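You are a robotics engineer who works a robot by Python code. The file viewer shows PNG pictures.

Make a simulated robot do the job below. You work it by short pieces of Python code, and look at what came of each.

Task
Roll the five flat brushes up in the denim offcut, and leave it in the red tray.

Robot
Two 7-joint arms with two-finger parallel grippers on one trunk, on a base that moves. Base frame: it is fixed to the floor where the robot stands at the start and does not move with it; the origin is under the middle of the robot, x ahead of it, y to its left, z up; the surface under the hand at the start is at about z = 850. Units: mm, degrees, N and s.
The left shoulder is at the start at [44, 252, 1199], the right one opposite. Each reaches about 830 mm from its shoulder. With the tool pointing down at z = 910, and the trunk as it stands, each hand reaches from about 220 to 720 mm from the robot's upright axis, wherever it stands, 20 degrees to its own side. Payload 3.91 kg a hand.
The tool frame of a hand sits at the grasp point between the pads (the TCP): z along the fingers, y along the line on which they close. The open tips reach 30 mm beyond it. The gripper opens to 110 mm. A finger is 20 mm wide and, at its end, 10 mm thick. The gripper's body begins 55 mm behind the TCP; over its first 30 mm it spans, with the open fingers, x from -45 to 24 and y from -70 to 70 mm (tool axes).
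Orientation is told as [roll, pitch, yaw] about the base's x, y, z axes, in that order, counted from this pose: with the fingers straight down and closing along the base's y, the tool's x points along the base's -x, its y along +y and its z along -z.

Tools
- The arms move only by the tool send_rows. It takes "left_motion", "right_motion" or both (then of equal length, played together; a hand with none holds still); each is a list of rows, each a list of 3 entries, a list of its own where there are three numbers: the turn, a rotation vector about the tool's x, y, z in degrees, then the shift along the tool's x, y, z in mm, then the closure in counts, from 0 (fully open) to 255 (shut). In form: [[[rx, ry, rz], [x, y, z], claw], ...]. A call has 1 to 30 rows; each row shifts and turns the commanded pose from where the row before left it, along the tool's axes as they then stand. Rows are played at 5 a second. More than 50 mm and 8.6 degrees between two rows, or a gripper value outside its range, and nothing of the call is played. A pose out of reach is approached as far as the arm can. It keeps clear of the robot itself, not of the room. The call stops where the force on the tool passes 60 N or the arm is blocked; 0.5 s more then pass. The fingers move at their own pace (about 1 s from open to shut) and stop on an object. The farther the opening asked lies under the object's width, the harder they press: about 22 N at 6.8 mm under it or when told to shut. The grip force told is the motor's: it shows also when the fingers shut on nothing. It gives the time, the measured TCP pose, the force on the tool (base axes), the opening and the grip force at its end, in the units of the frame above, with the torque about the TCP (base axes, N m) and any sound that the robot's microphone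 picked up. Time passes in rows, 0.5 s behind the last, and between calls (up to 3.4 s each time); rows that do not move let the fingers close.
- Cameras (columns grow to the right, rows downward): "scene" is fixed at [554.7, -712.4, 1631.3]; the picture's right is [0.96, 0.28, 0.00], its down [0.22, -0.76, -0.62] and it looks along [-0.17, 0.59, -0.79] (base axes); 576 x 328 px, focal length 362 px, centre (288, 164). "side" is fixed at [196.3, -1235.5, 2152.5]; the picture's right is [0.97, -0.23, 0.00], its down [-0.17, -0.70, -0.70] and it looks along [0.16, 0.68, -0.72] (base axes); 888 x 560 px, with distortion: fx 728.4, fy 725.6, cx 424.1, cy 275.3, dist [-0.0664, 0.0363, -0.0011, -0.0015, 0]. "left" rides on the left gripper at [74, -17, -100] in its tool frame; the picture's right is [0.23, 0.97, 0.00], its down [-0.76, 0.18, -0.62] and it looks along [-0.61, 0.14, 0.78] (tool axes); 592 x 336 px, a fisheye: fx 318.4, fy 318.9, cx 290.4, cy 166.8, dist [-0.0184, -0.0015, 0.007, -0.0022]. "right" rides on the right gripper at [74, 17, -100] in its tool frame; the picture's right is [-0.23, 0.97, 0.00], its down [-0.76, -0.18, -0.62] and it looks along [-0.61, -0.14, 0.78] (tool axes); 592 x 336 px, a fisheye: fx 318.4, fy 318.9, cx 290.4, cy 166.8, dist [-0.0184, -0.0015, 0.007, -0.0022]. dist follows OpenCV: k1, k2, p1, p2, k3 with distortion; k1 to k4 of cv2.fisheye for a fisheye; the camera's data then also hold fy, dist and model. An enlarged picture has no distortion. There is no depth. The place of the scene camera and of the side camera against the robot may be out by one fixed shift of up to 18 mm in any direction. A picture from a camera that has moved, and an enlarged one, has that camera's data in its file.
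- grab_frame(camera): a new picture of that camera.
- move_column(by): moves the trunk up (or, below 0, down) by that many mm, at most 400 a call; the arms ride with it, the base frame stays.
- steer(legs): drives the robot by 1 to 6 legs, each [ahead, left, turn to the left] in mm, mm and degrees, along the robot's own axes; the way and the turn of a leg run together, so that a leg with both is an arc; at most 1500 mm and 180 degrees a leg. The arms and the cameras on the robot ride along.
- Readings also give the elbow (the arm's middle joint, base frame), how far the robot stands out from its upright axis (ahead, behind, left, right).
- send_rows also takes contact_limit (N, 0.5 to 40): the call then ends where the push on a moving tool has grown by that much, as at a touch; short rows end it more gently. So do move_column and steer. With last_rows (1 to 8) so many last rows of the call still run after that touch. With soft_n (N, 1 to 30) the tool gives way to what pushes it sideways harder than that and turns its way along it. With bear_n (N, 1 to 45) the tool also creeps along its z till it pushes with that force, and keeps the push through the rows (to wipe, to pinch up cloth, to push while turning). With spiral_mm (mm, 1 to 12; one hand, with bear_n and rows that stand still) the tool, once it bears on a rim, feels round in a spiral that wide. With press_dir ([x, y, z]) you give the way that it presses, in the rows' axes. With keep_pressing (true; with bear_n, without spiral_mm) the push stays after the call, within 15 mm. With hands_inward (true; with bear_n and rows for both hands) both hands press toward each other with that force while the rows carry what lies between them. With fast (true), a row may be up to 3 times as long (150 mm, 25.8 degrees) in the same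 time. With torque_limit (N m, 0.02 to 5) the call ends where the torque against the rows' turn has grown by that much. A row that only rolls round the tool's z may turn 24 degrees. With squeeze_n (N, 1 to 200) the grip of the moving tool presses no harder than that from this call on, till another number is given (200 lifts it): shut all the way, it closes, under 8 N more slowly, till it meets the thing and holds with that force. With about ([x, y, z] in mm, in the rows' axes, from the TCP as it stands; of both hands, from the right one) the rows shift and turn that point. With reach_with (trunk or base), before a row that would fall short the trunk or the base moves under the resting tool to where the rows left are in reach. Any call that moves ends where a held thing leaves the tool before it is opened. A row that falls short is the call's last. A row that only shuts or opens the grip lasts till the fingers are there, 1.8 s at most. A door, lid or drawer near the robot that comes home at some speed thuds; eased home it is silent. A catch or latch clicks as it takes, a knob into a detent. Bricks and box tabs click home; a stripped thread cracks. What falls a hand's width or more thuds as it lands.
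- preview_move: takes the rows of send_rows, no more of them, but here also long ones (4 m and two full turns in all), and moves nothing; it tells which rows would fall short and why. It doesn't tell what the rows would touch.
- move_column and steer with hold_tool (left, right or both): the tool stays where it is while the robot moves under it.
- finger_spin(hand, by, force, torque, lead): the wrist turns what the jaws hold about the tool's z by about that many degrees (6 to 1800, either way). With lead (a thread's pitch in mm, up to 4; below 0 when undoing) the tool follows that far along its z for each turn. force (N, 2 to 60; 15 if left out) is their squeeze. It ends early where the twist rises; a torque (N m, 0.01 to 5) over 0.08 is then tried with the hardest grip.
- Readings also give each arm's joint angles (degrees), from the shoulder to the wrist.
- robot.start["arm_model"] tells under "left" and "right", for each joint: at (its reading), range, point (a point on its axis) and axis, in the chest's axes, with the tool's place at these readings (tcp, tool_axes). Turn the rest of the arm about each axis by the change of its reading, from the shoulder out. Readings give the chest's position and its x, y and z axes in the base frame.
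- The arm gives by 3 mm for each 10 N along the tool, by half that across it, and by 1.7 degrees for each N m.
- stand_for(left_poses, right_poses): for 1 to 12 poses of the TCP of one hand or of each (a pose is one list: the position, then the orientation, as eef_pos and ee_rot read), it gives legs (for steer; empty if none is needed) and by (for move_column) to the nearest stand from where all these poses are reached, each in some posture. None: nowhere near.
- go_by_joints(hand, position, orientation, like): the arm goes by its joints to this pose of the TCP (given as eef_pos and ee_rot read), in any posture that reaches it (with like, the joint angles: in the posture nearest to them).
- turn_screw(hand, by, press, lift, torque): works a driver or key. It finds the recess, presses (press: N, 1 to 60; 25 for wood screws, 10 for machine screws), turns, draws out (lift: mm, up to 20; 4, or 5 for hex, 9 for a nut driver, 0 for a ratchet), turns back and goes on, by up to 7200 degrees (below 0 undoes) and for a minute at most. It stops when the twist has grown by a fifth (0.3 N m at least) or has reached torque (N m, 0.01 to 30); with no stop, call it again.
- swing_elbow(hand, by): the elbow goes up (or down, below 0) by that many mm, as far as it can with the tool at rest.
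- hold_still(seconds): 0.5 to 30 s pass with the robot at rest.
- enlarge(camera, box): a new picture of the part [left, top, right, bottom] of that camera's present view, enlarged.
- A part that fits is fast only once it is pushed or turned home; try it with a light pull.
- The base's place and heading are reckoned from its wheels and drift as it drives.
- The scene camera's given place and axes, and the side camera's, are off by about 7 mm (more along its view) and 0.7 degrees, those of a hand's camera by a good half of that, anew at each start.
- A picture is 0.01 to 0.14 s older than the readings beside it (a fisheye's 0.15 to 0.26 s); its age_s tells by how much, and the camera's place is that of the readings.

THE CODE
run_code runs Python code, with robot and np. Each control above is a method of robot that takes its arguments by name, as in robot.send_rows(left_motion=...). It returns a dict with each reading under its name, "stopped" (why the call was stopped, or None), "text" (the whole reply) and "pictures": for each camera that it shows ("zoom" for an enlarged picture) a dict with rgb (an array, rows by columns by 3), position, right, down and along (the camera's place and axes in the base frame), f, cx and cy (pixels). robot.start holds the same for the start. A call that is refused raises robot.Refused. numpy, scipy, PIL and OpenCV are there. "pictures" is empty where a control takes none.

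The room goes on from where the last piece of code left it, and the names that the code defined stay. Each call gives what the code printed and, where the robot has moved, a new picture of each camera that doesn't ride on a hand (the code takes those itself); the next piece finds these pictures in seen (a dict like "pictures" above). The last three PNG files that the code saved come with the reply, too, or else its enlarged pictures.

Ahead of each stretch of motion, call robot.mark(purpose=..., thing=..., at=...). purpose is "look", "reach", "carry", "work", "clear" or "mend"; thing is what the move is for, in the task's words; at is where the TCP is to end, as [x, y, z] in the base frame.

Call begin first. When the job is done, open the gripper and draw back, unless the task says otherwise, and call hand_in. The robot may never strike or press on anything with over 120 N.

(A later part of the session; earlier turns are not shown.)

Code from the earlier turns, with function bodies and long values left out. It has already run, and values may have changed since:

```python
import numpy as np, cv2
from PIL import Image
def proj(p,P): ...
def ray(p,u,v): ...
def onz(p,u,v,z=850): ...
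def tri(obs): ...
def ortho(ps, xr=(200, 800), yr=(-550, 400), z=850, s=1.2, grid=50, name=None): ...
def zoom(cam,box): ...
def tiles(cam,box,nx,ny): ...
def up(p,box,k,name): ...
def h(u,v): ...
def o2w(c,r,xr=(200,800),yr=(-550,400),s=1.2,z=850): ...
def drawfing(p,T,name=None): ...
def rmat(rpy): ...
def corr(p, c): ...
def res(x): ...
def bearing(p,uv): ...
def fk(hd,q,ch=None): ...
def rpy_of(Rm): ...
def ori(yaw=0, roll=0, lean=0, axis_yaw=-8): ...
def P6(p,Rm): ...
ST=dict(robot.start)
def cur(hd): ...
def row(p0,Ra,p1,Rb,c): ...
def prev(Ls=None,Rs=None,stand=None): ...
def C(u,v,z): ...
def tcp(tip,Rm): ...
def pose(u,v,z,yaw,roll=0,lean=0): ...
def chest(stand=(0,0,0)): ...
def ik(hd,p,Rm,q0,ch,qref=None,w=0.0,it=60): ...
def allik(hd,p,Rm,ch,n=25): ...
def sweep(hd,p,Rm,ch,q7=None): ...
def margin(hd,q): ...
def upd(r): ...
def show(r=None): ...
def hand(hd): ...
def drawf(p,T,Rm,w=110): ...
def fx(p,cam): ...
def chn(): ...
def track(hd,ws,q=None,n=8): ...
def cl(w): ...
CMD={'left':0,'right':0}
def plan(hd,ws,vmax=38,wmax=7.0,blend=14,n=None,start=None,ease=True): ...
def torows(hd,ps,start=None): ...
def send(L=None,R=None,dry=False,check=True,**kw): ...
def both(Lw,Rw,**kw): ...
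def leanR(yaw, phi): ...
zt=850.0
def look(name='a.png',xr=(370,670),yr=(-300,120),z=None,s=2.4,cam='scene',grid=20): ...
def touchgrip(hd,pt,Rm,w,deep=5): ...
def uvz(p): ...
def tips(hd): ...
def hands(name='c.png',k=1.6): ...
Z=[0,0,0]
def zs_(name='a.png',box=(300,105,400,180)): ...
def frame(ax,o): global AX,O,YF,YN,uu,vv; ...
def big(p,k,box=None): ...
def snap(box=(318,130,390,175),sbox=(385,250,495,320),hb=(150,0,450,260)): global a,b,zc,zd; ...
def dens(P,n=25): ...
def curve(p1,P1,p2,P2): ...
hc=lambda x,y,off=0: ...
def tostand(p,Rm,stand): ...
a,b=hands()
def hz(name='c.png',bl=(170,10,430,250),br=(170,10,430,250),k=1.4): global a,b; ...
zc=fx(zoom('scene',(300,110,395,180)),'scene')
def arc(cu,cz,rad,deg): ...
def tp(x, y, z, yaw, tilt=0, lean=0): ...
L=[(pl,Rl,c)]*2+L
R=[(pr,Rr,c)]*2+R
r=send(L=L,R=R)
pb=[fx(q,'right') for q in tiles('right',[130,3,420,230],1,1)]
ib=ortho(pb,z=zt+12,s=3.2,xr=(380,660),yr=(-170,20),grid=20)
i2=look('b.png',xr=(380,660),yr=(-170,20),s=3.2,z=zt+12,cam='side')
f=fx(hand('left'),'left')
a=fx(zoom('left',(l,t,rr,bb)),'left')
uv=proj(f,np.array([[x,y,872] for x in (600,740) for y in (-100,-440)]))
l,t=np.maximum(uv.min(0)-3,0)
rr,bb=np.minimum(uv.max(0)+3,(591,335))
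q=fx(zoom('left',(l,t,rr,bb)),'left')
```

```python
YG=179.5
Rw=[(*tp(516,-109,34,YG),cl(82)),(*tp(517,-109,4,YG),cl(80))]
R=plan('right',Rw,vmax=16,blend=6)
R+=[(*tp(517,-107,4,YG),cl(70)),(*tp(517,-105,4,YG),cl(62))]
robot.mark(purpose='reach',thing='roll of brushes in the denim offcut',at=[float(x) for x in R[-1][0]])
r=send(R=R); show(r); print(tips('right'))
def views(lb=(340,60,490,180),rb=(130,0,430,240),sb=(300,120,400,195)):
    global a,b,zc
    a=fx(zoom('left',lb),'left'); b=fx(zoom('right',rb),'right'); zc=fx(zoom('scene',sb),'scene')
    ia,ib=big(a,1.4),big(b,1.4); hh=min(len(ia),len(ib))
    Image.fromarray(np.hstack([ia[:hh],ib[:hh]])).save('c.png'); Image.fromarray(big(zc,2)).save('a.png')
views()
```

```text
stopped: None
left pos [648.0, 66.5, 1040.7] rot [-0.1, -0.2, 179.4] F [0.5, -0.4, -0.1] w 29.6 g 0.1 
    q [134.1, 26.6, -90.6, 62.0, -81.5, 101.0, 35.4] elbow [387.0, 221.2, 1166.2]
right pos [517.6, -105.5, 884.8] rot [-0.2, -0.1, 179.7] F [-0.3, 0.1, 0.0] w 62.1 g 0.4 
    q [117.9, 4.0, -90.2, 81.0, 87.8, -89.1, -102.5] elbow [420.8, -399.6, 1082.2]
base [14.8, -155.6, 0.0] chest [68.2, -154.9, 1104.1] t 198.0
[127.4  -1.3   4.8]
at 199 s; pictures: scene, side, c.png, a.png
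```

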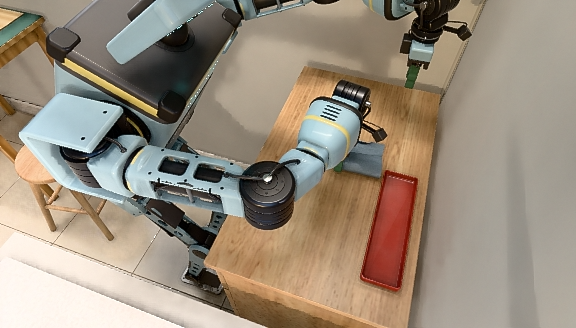

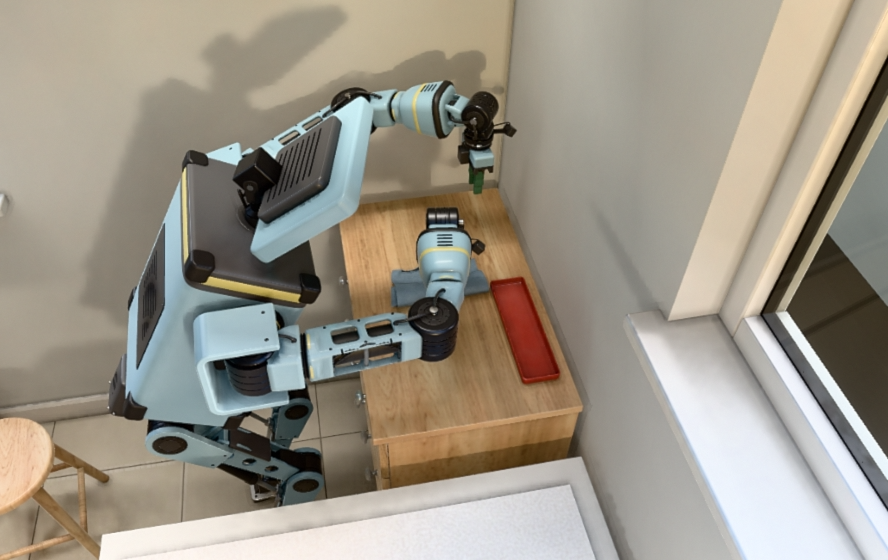

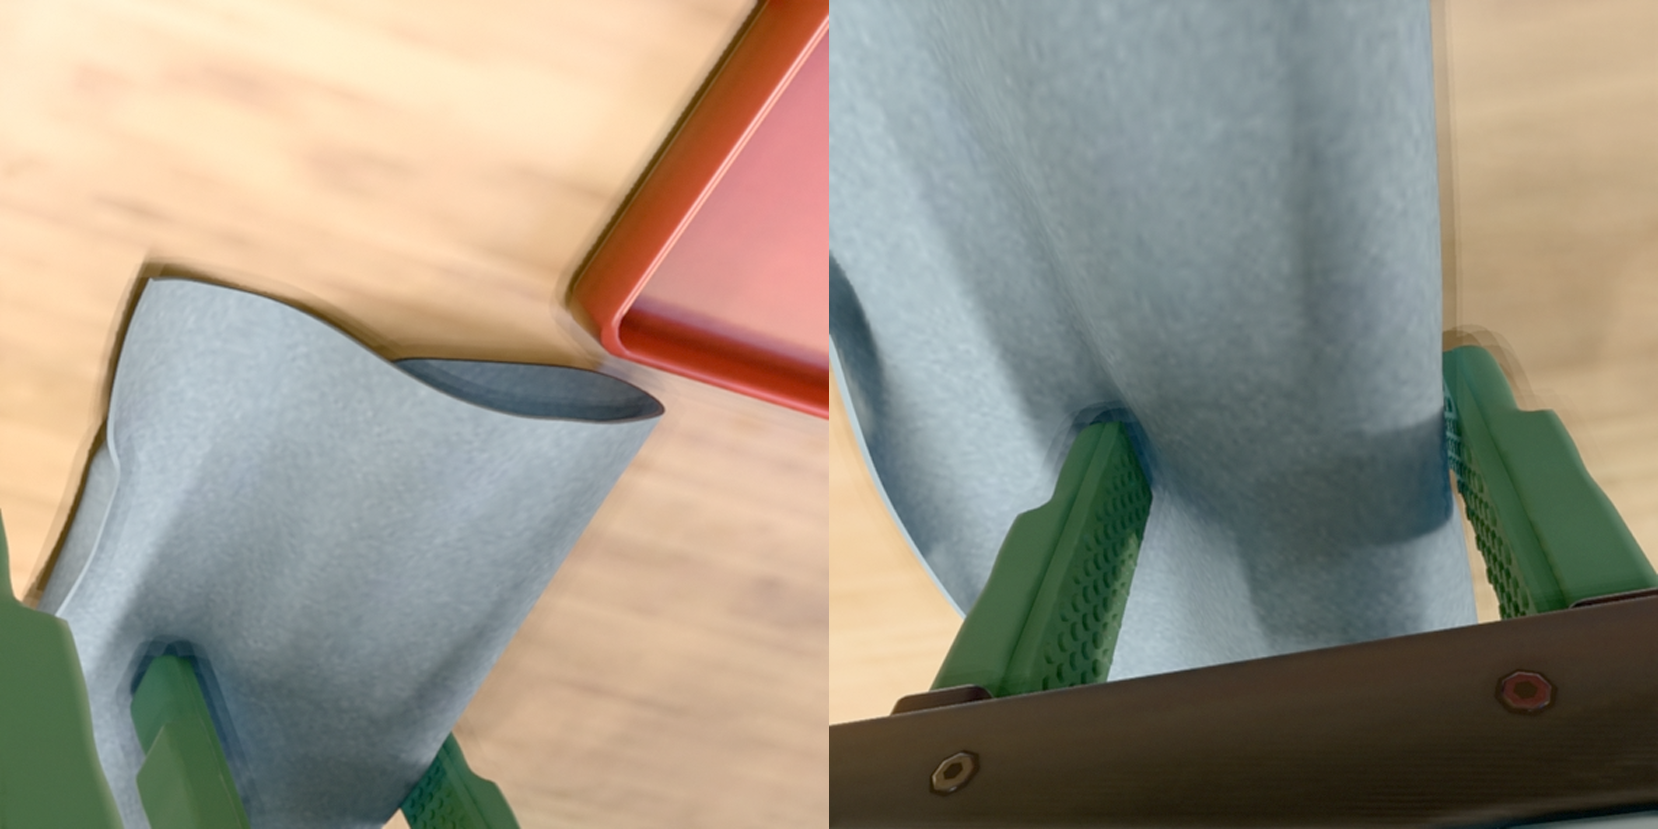

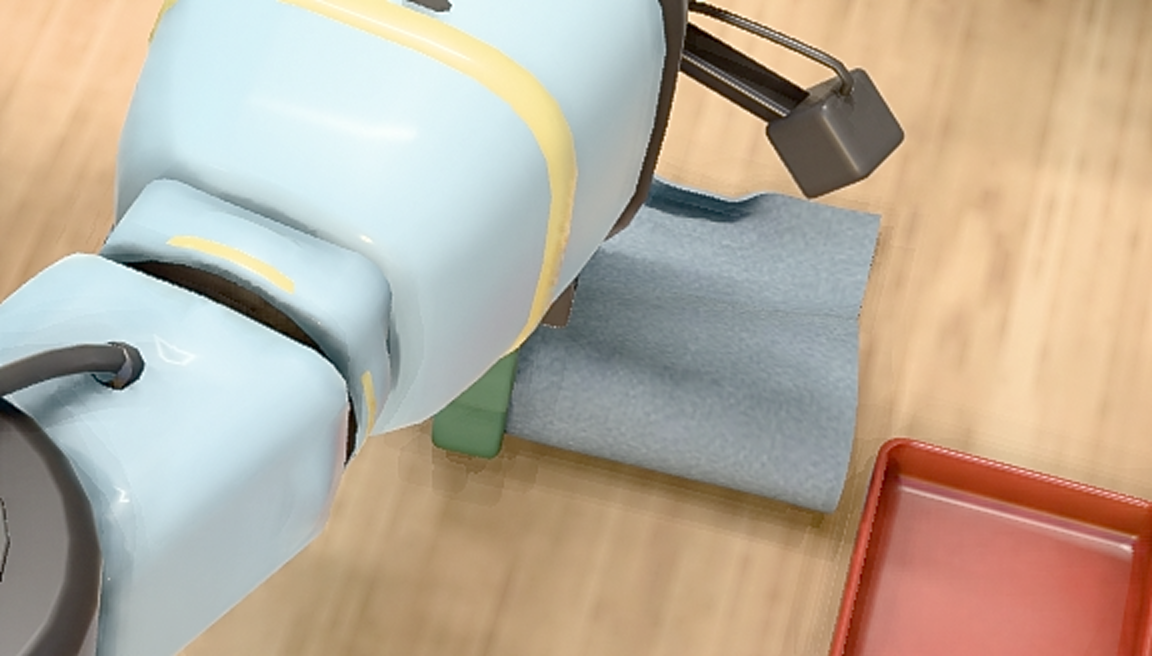

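```python
robot.mark(purpose='reach',thing='roll of brushes in the denim offcut',at=[float(x) for x in ST['right_eef_pos']])
r=upd(robot.send_rows(right_motion=[[Z,[0,0,1.2],255],[Z,Z,255],[Z,Z,255]],squeeze_n=6)); CMD['right']=255; show(r); print(tips('right'))
views()
```

```text
stopped: None
left pos [647.9, 66.3, 1041.0] rot [-0.1, -0.2, 179.3] F [-0.4, -0.4, -0.3] w 29.6 g 0.0 
    q [134.1, 26.6, -90.6, 61.9, -81.5, 101.0, 35.4] elbow [386.6, 219.5, 1169.1]
right pos [517.8, -106.3, 884.1] rot [-0.2, 0.1, 179.7] F [-0.3, 0.1, 0.7] w 48.2 g 0.2 
    q [117.8, 3.9, -90.2, 81.0, 87.6, -89.0, -102.4] elbow [421.9, -398.9, 1081.7]
base [14.7, -155.6, 0.0] chest [68.1, -154.9, 1104.1] t 199.8
[128.2  -1.    4.1]
at 200 s; pictures: scene, side, c.png, a.png
```

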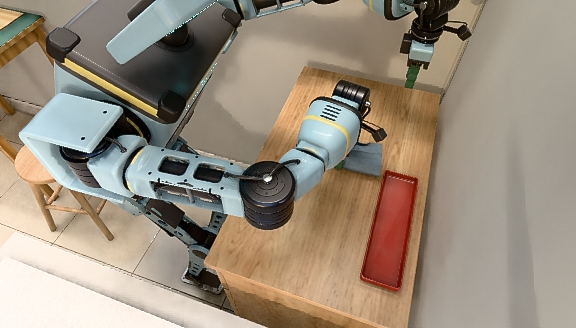

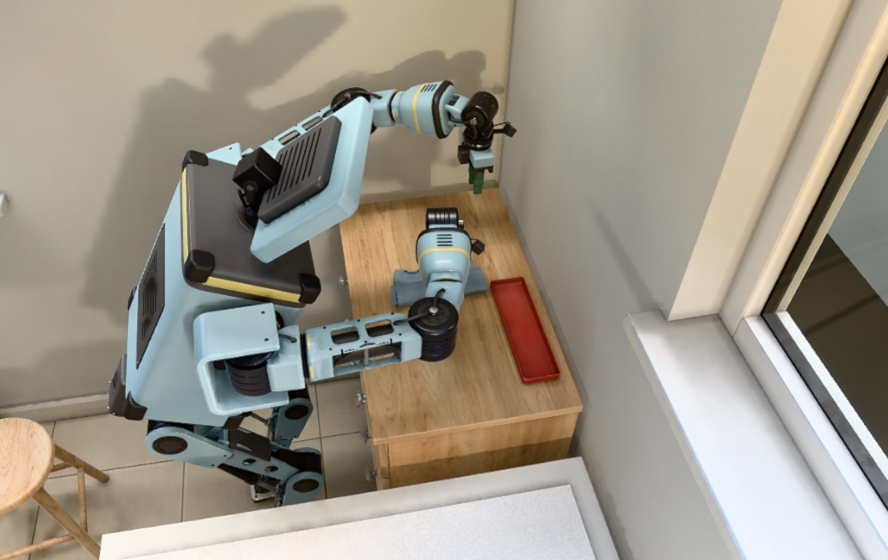

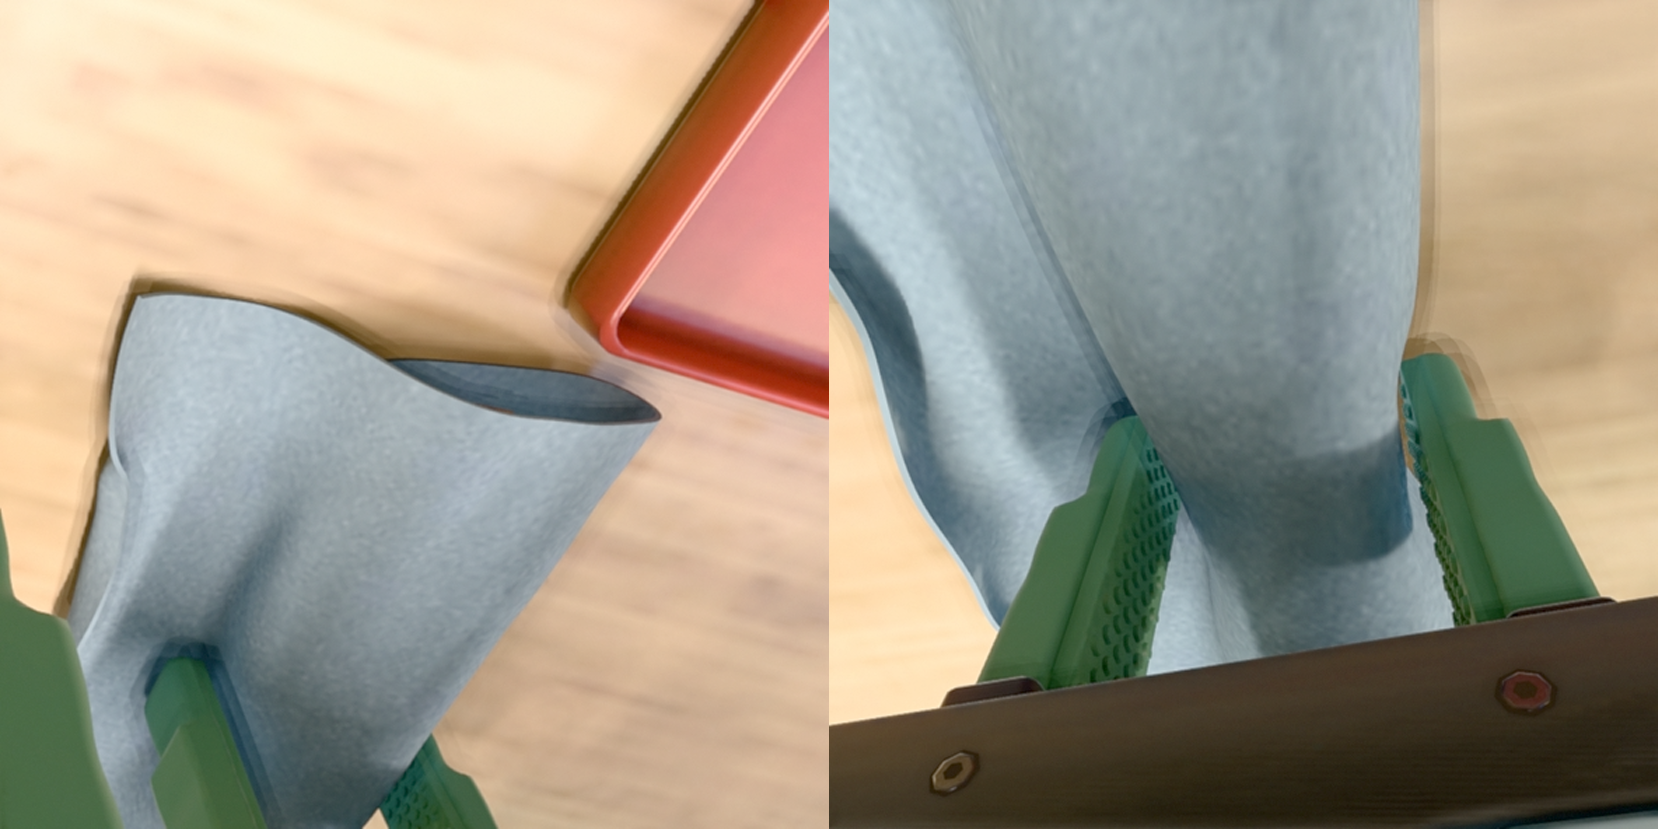

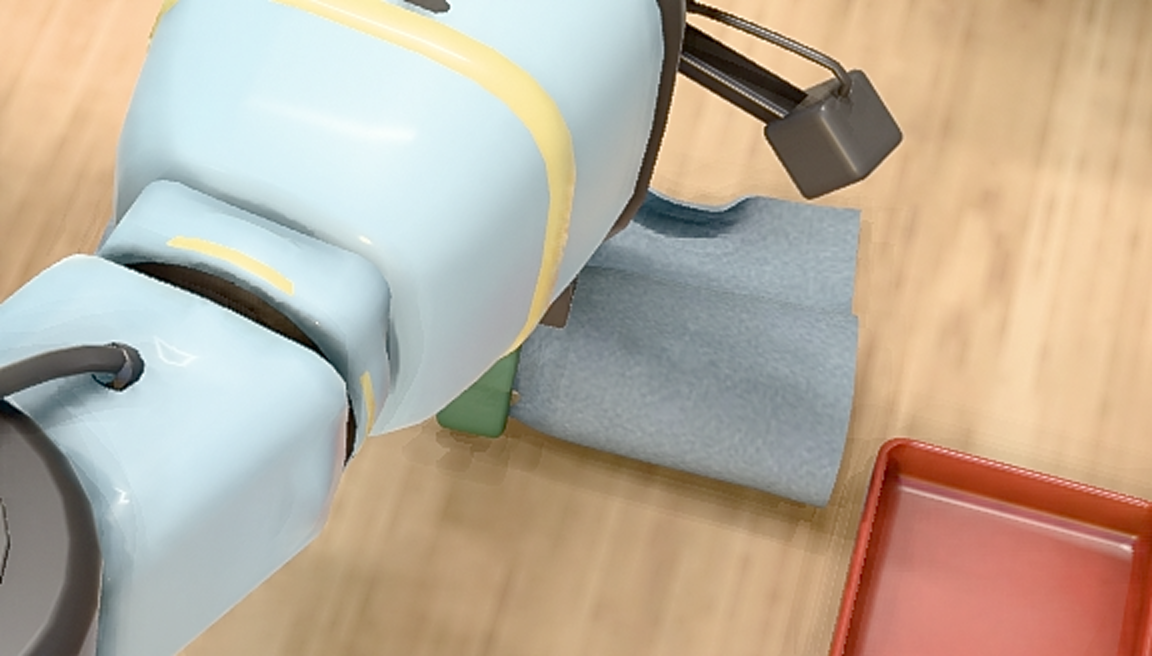

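```python
r=robot.grab_frame(camera='right'); print(r['text'][:1500]); print({k:v for k,v in r.items() if 'width' in k or 'grasp' in k})
views()
```

```text
taken
{}
at 201 s; pictures: c.png, a.png
```

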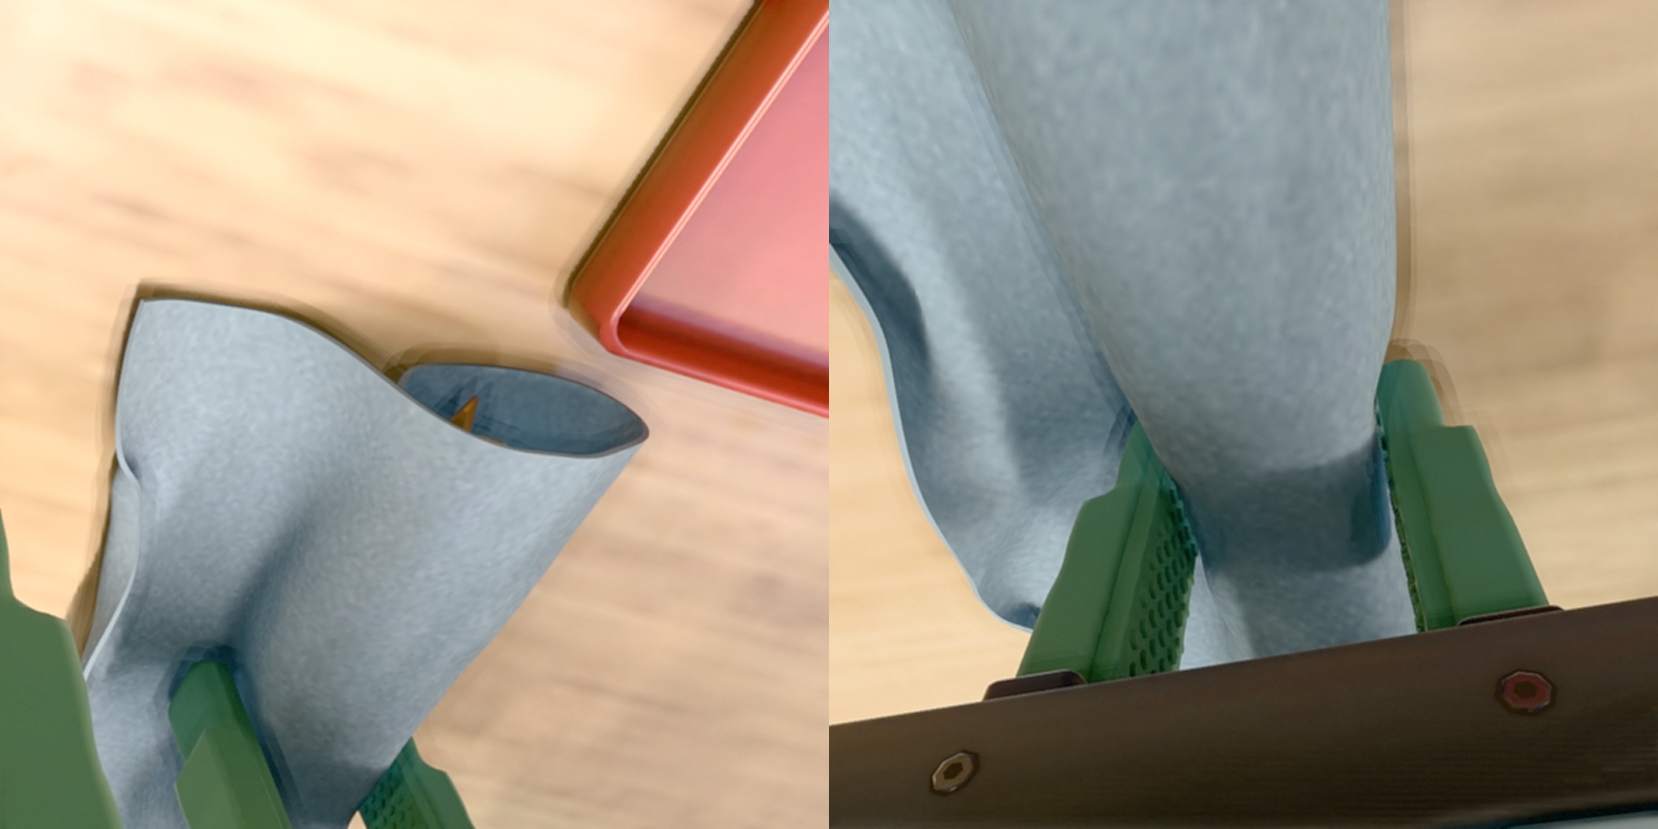

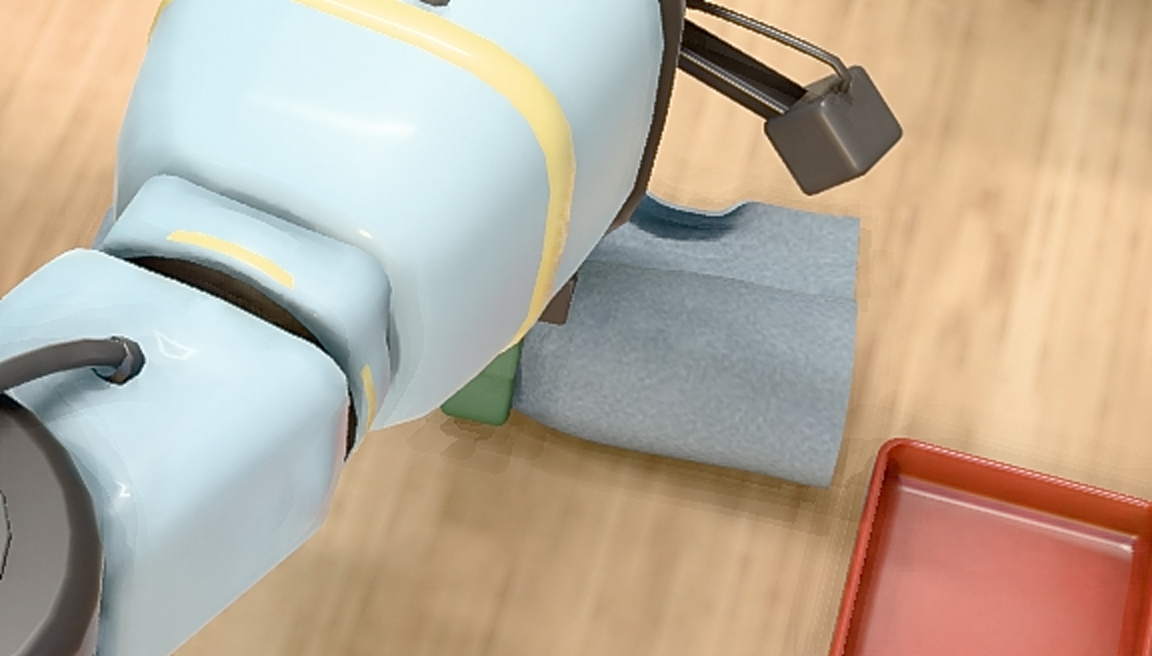

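```python
r=upd(robot.hold_still(seconds=0.5)); show(r)
views()
```

```text
stopped: None
left pos [647.8, 66.3, 1041.1] rot [-0.1, -0.2, 179.3] F [0.5, -0.3, -0.3] w 29.6 g 0.0 
    q [134.1, 26.6, -90.6, 61.9, -81.5, 101.0, 35.4] elbow [386.6, 219.5, 1169.1]
right pos [517.8, -106.3, 884.3] rot [0.1, 0.3, 179.6] F [-0.7, -0.2, 3.5] w 37.0 g 5.2 
    q [117.9, 3.7, -90.3, 81.0, 87.4, -89.2, -102.3] elbow [421.1, -399.0, 1079.8]
base [14.7, -155.6, 0.0] chest [68.0, -155.0, 1104.1] t 201.9
at 202 s; pictures: scene, side, c.png, a.png
```

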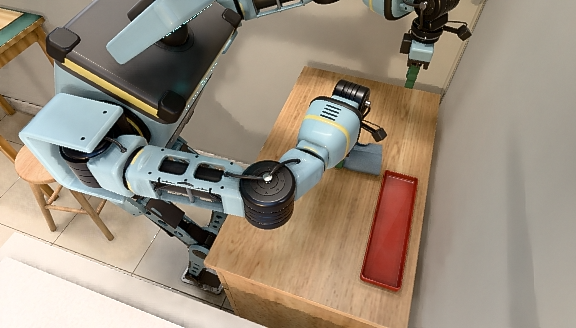

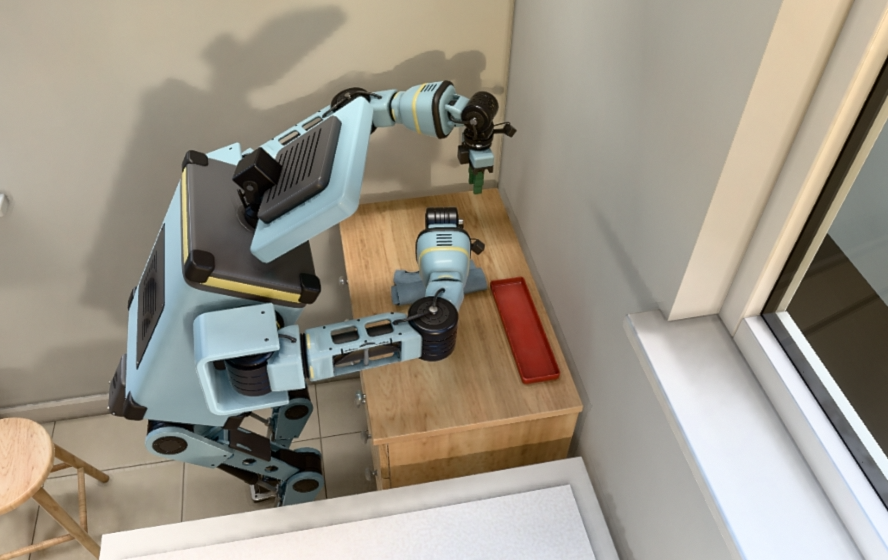

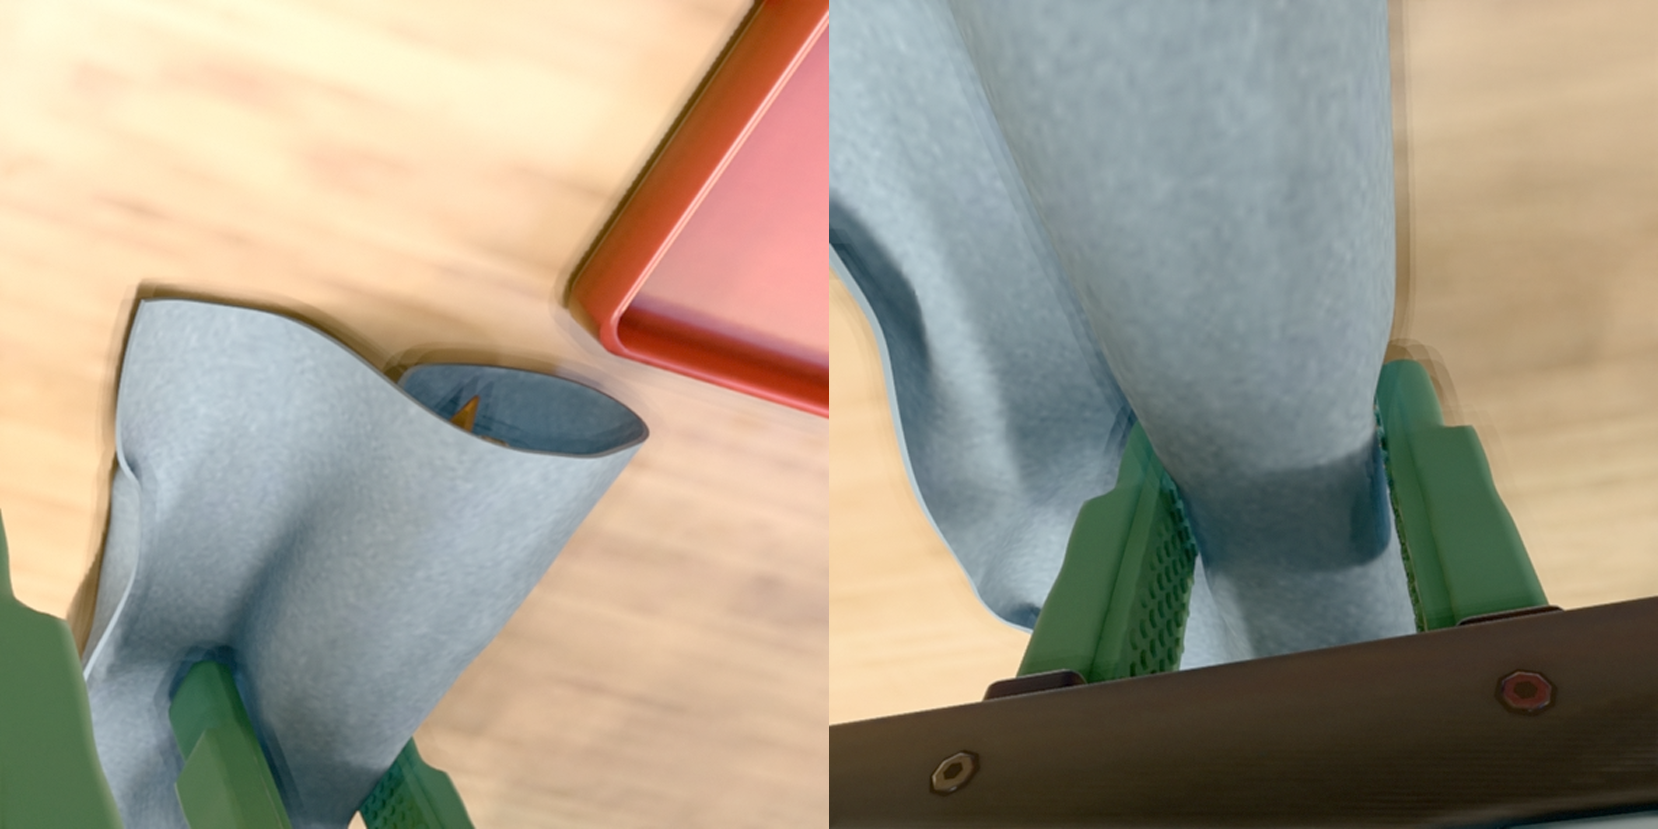

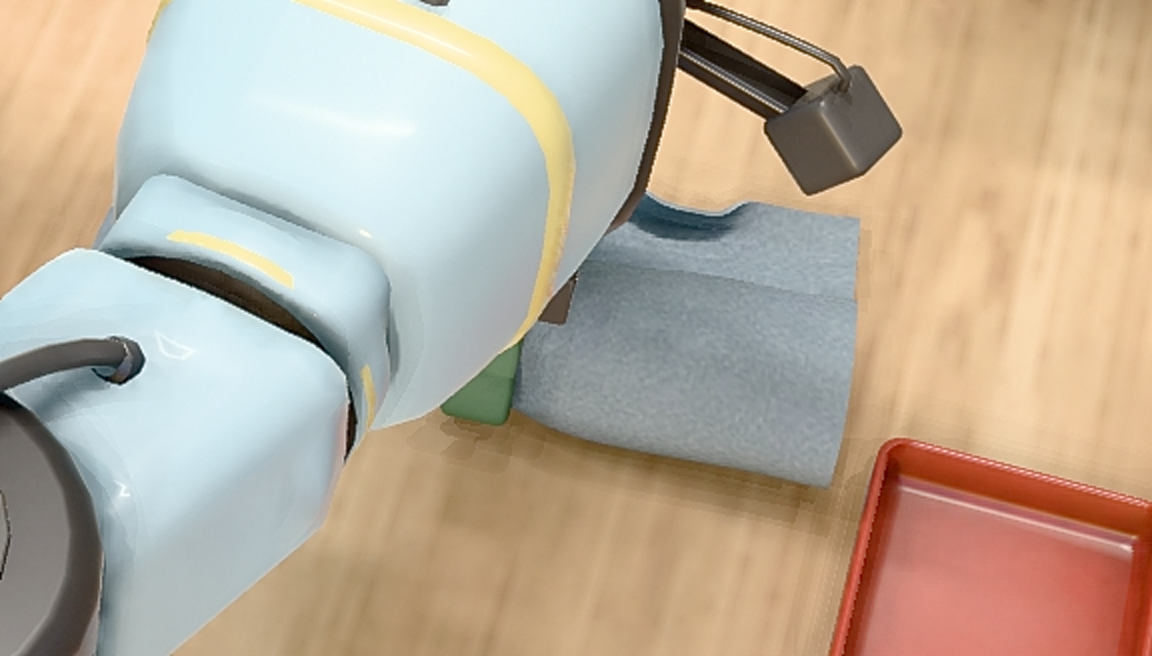

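```python
Rw=[(*tp(517,-106.3,25,YG),255),(*tp(516,-110,62,YG-2),255)]
R=plan('right',Rw,vmax=11,blend=5)
robot.mark(purpose='carry',thing='roll of brushes in the denim offcut',at=[669.,-267.,888.])
r=send(R=R); show(r); print(tips('right'),ST['right_wrist_torque'])
views(lb=(340,60,520,210),rb=(110,0,450,240),sb=(300,110,400,195))
zd=fx(zoom('side',(380,235,505,320)),'side'); Image.fromarray(zd['rgb']).save('b.png')
```

```text
stopped: stopped in row 8 (right hand): the held thing left the tool; the commanded pose is now the measured one
left pos [647.9, 66.3, 1041.0] rot [-0.1, -0.2, 179.3] F [-0.7, -0.2, -0.5] w 29.6 g 0.1 
    q [134.1, 26.6, -90.6, 61.9, -81.5, 101.0, 35.4] elbow [386.6, 219.5, 1169.1]
right pos [515.3, -109.2, 941.0] rot [-0.2, 0.0, 177.6] F [-0.4, 0.2, 0.2] w 0.0 g 6.2 
    q [121.9, 4.4, -85.8, 81.7, 91.2, -94.3, -100.0] elbow [418.3, -402.7, 1105.5]
base [14.7, -155.6, 0.0] chest [68.1, -154.9, 1104.1] t 204.6
[131.1  -3.6  61. ] [-0.03, -0.01, -0.01]
at 205 s; pictures: scene, side, c.png, a.png, b.png
```

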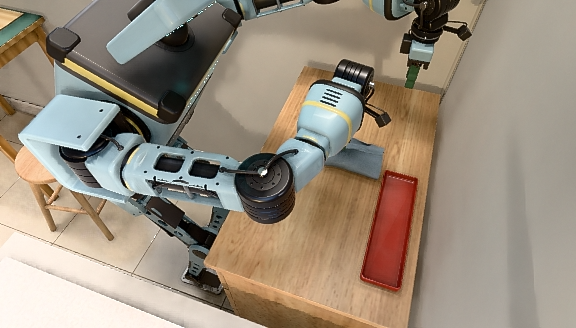

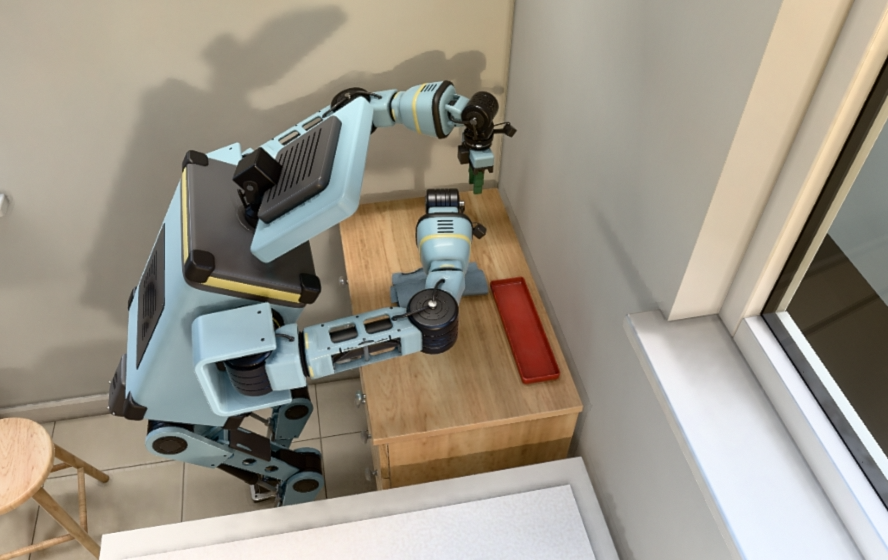

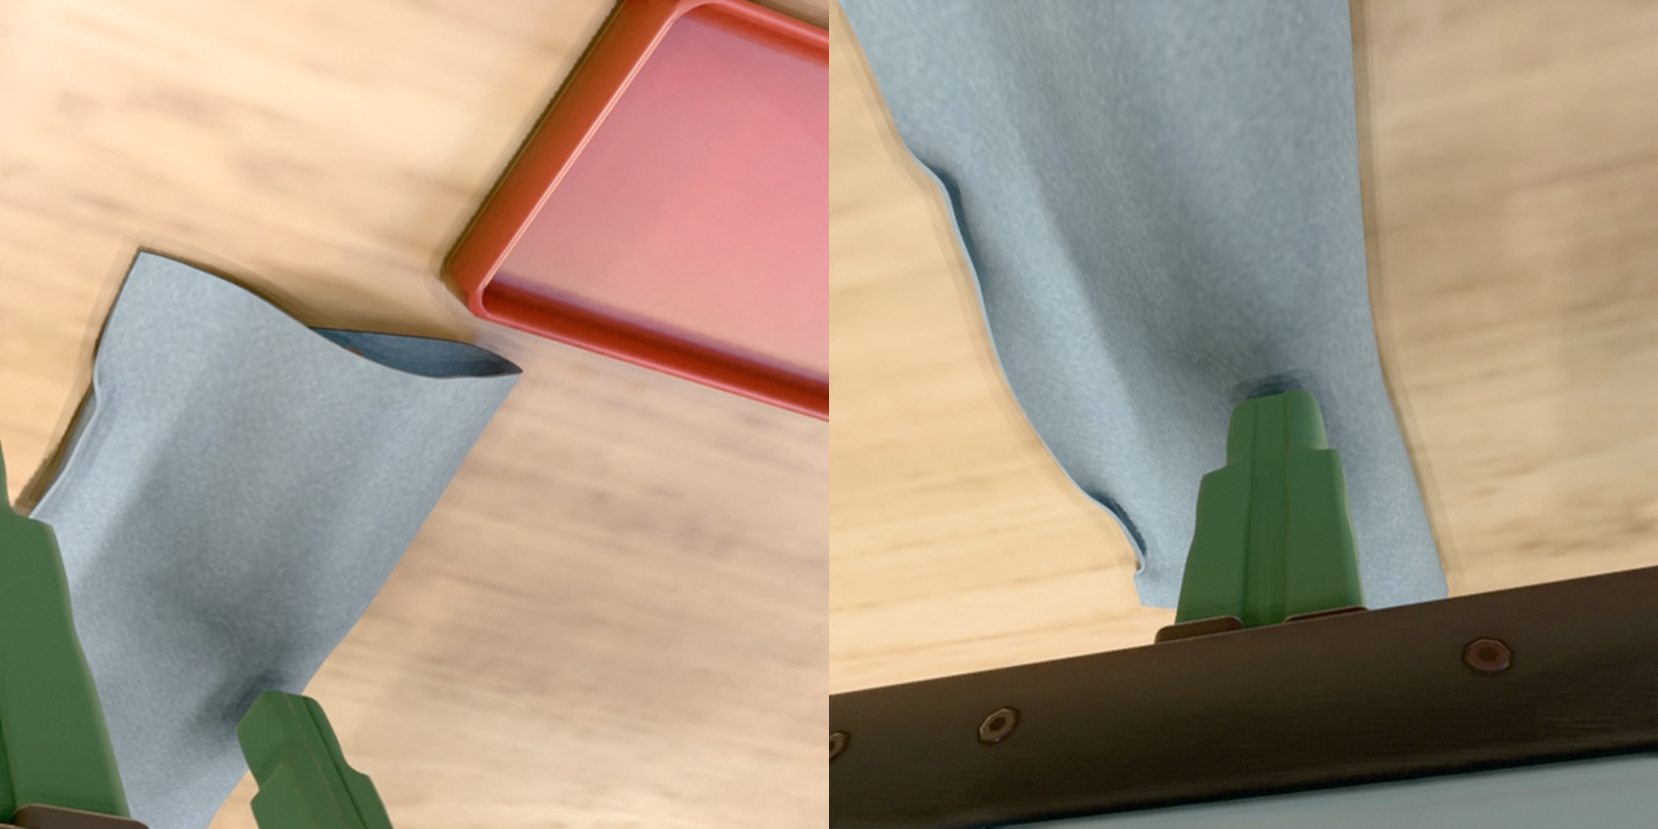

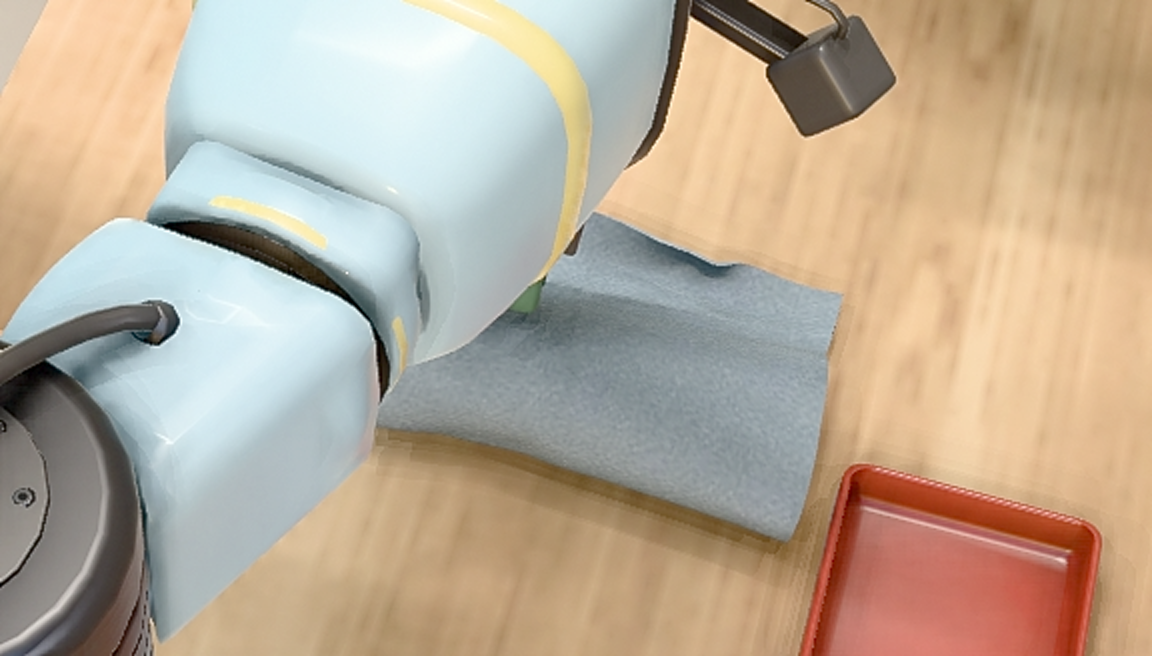

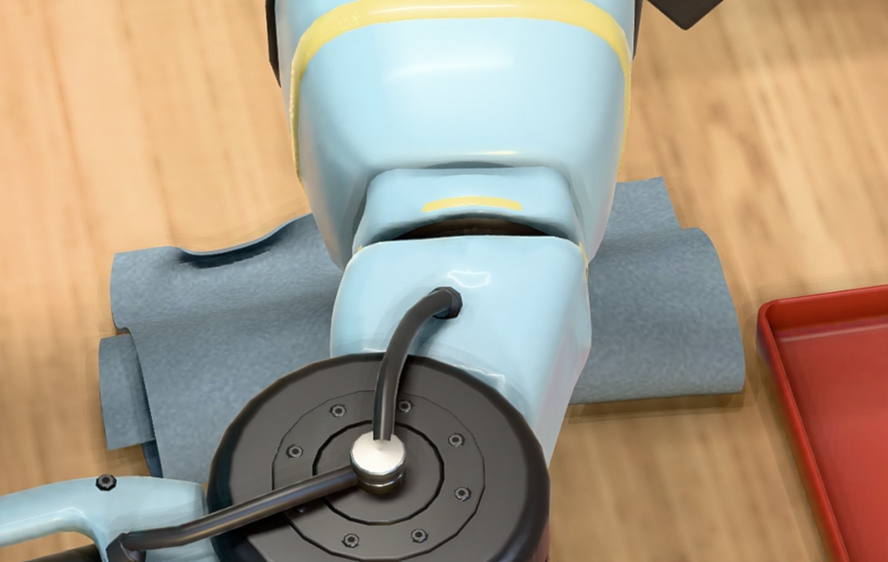

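```python
pb=[fx(q,'right') for q in tiles('right',[130,3,420,230],1,1)]
ib=ortho(pb,z=zt+12,s=3.2,xr=(380,660),yr=(-180,10),grid=20)
i2=look('b.png',xr=(380,660),yr=(-180,10),s=3.2,z=zt+12,cam='side')
a=fx(zoom('left',(330,60,520,230)),'left')
ia=ortho([a],z=zt+12,s=3.2,xr=(380,660),yr=(-180,10),grid=20)
Image.fromarray(np.hstack([ia,ib,i2])).save('a.png')
zd=fx(zoom('side',(384,262,424,312)),'side'); Image.fromarray(big(zd,1.6)).save('b.png')
a=fx(zoom('left',(400,80,490,140)),'left'); Image.fromarray(big(a,1.8)).save('c.png')
```

```text
at 205 s; pictures: a.png, b.png, c.png
```

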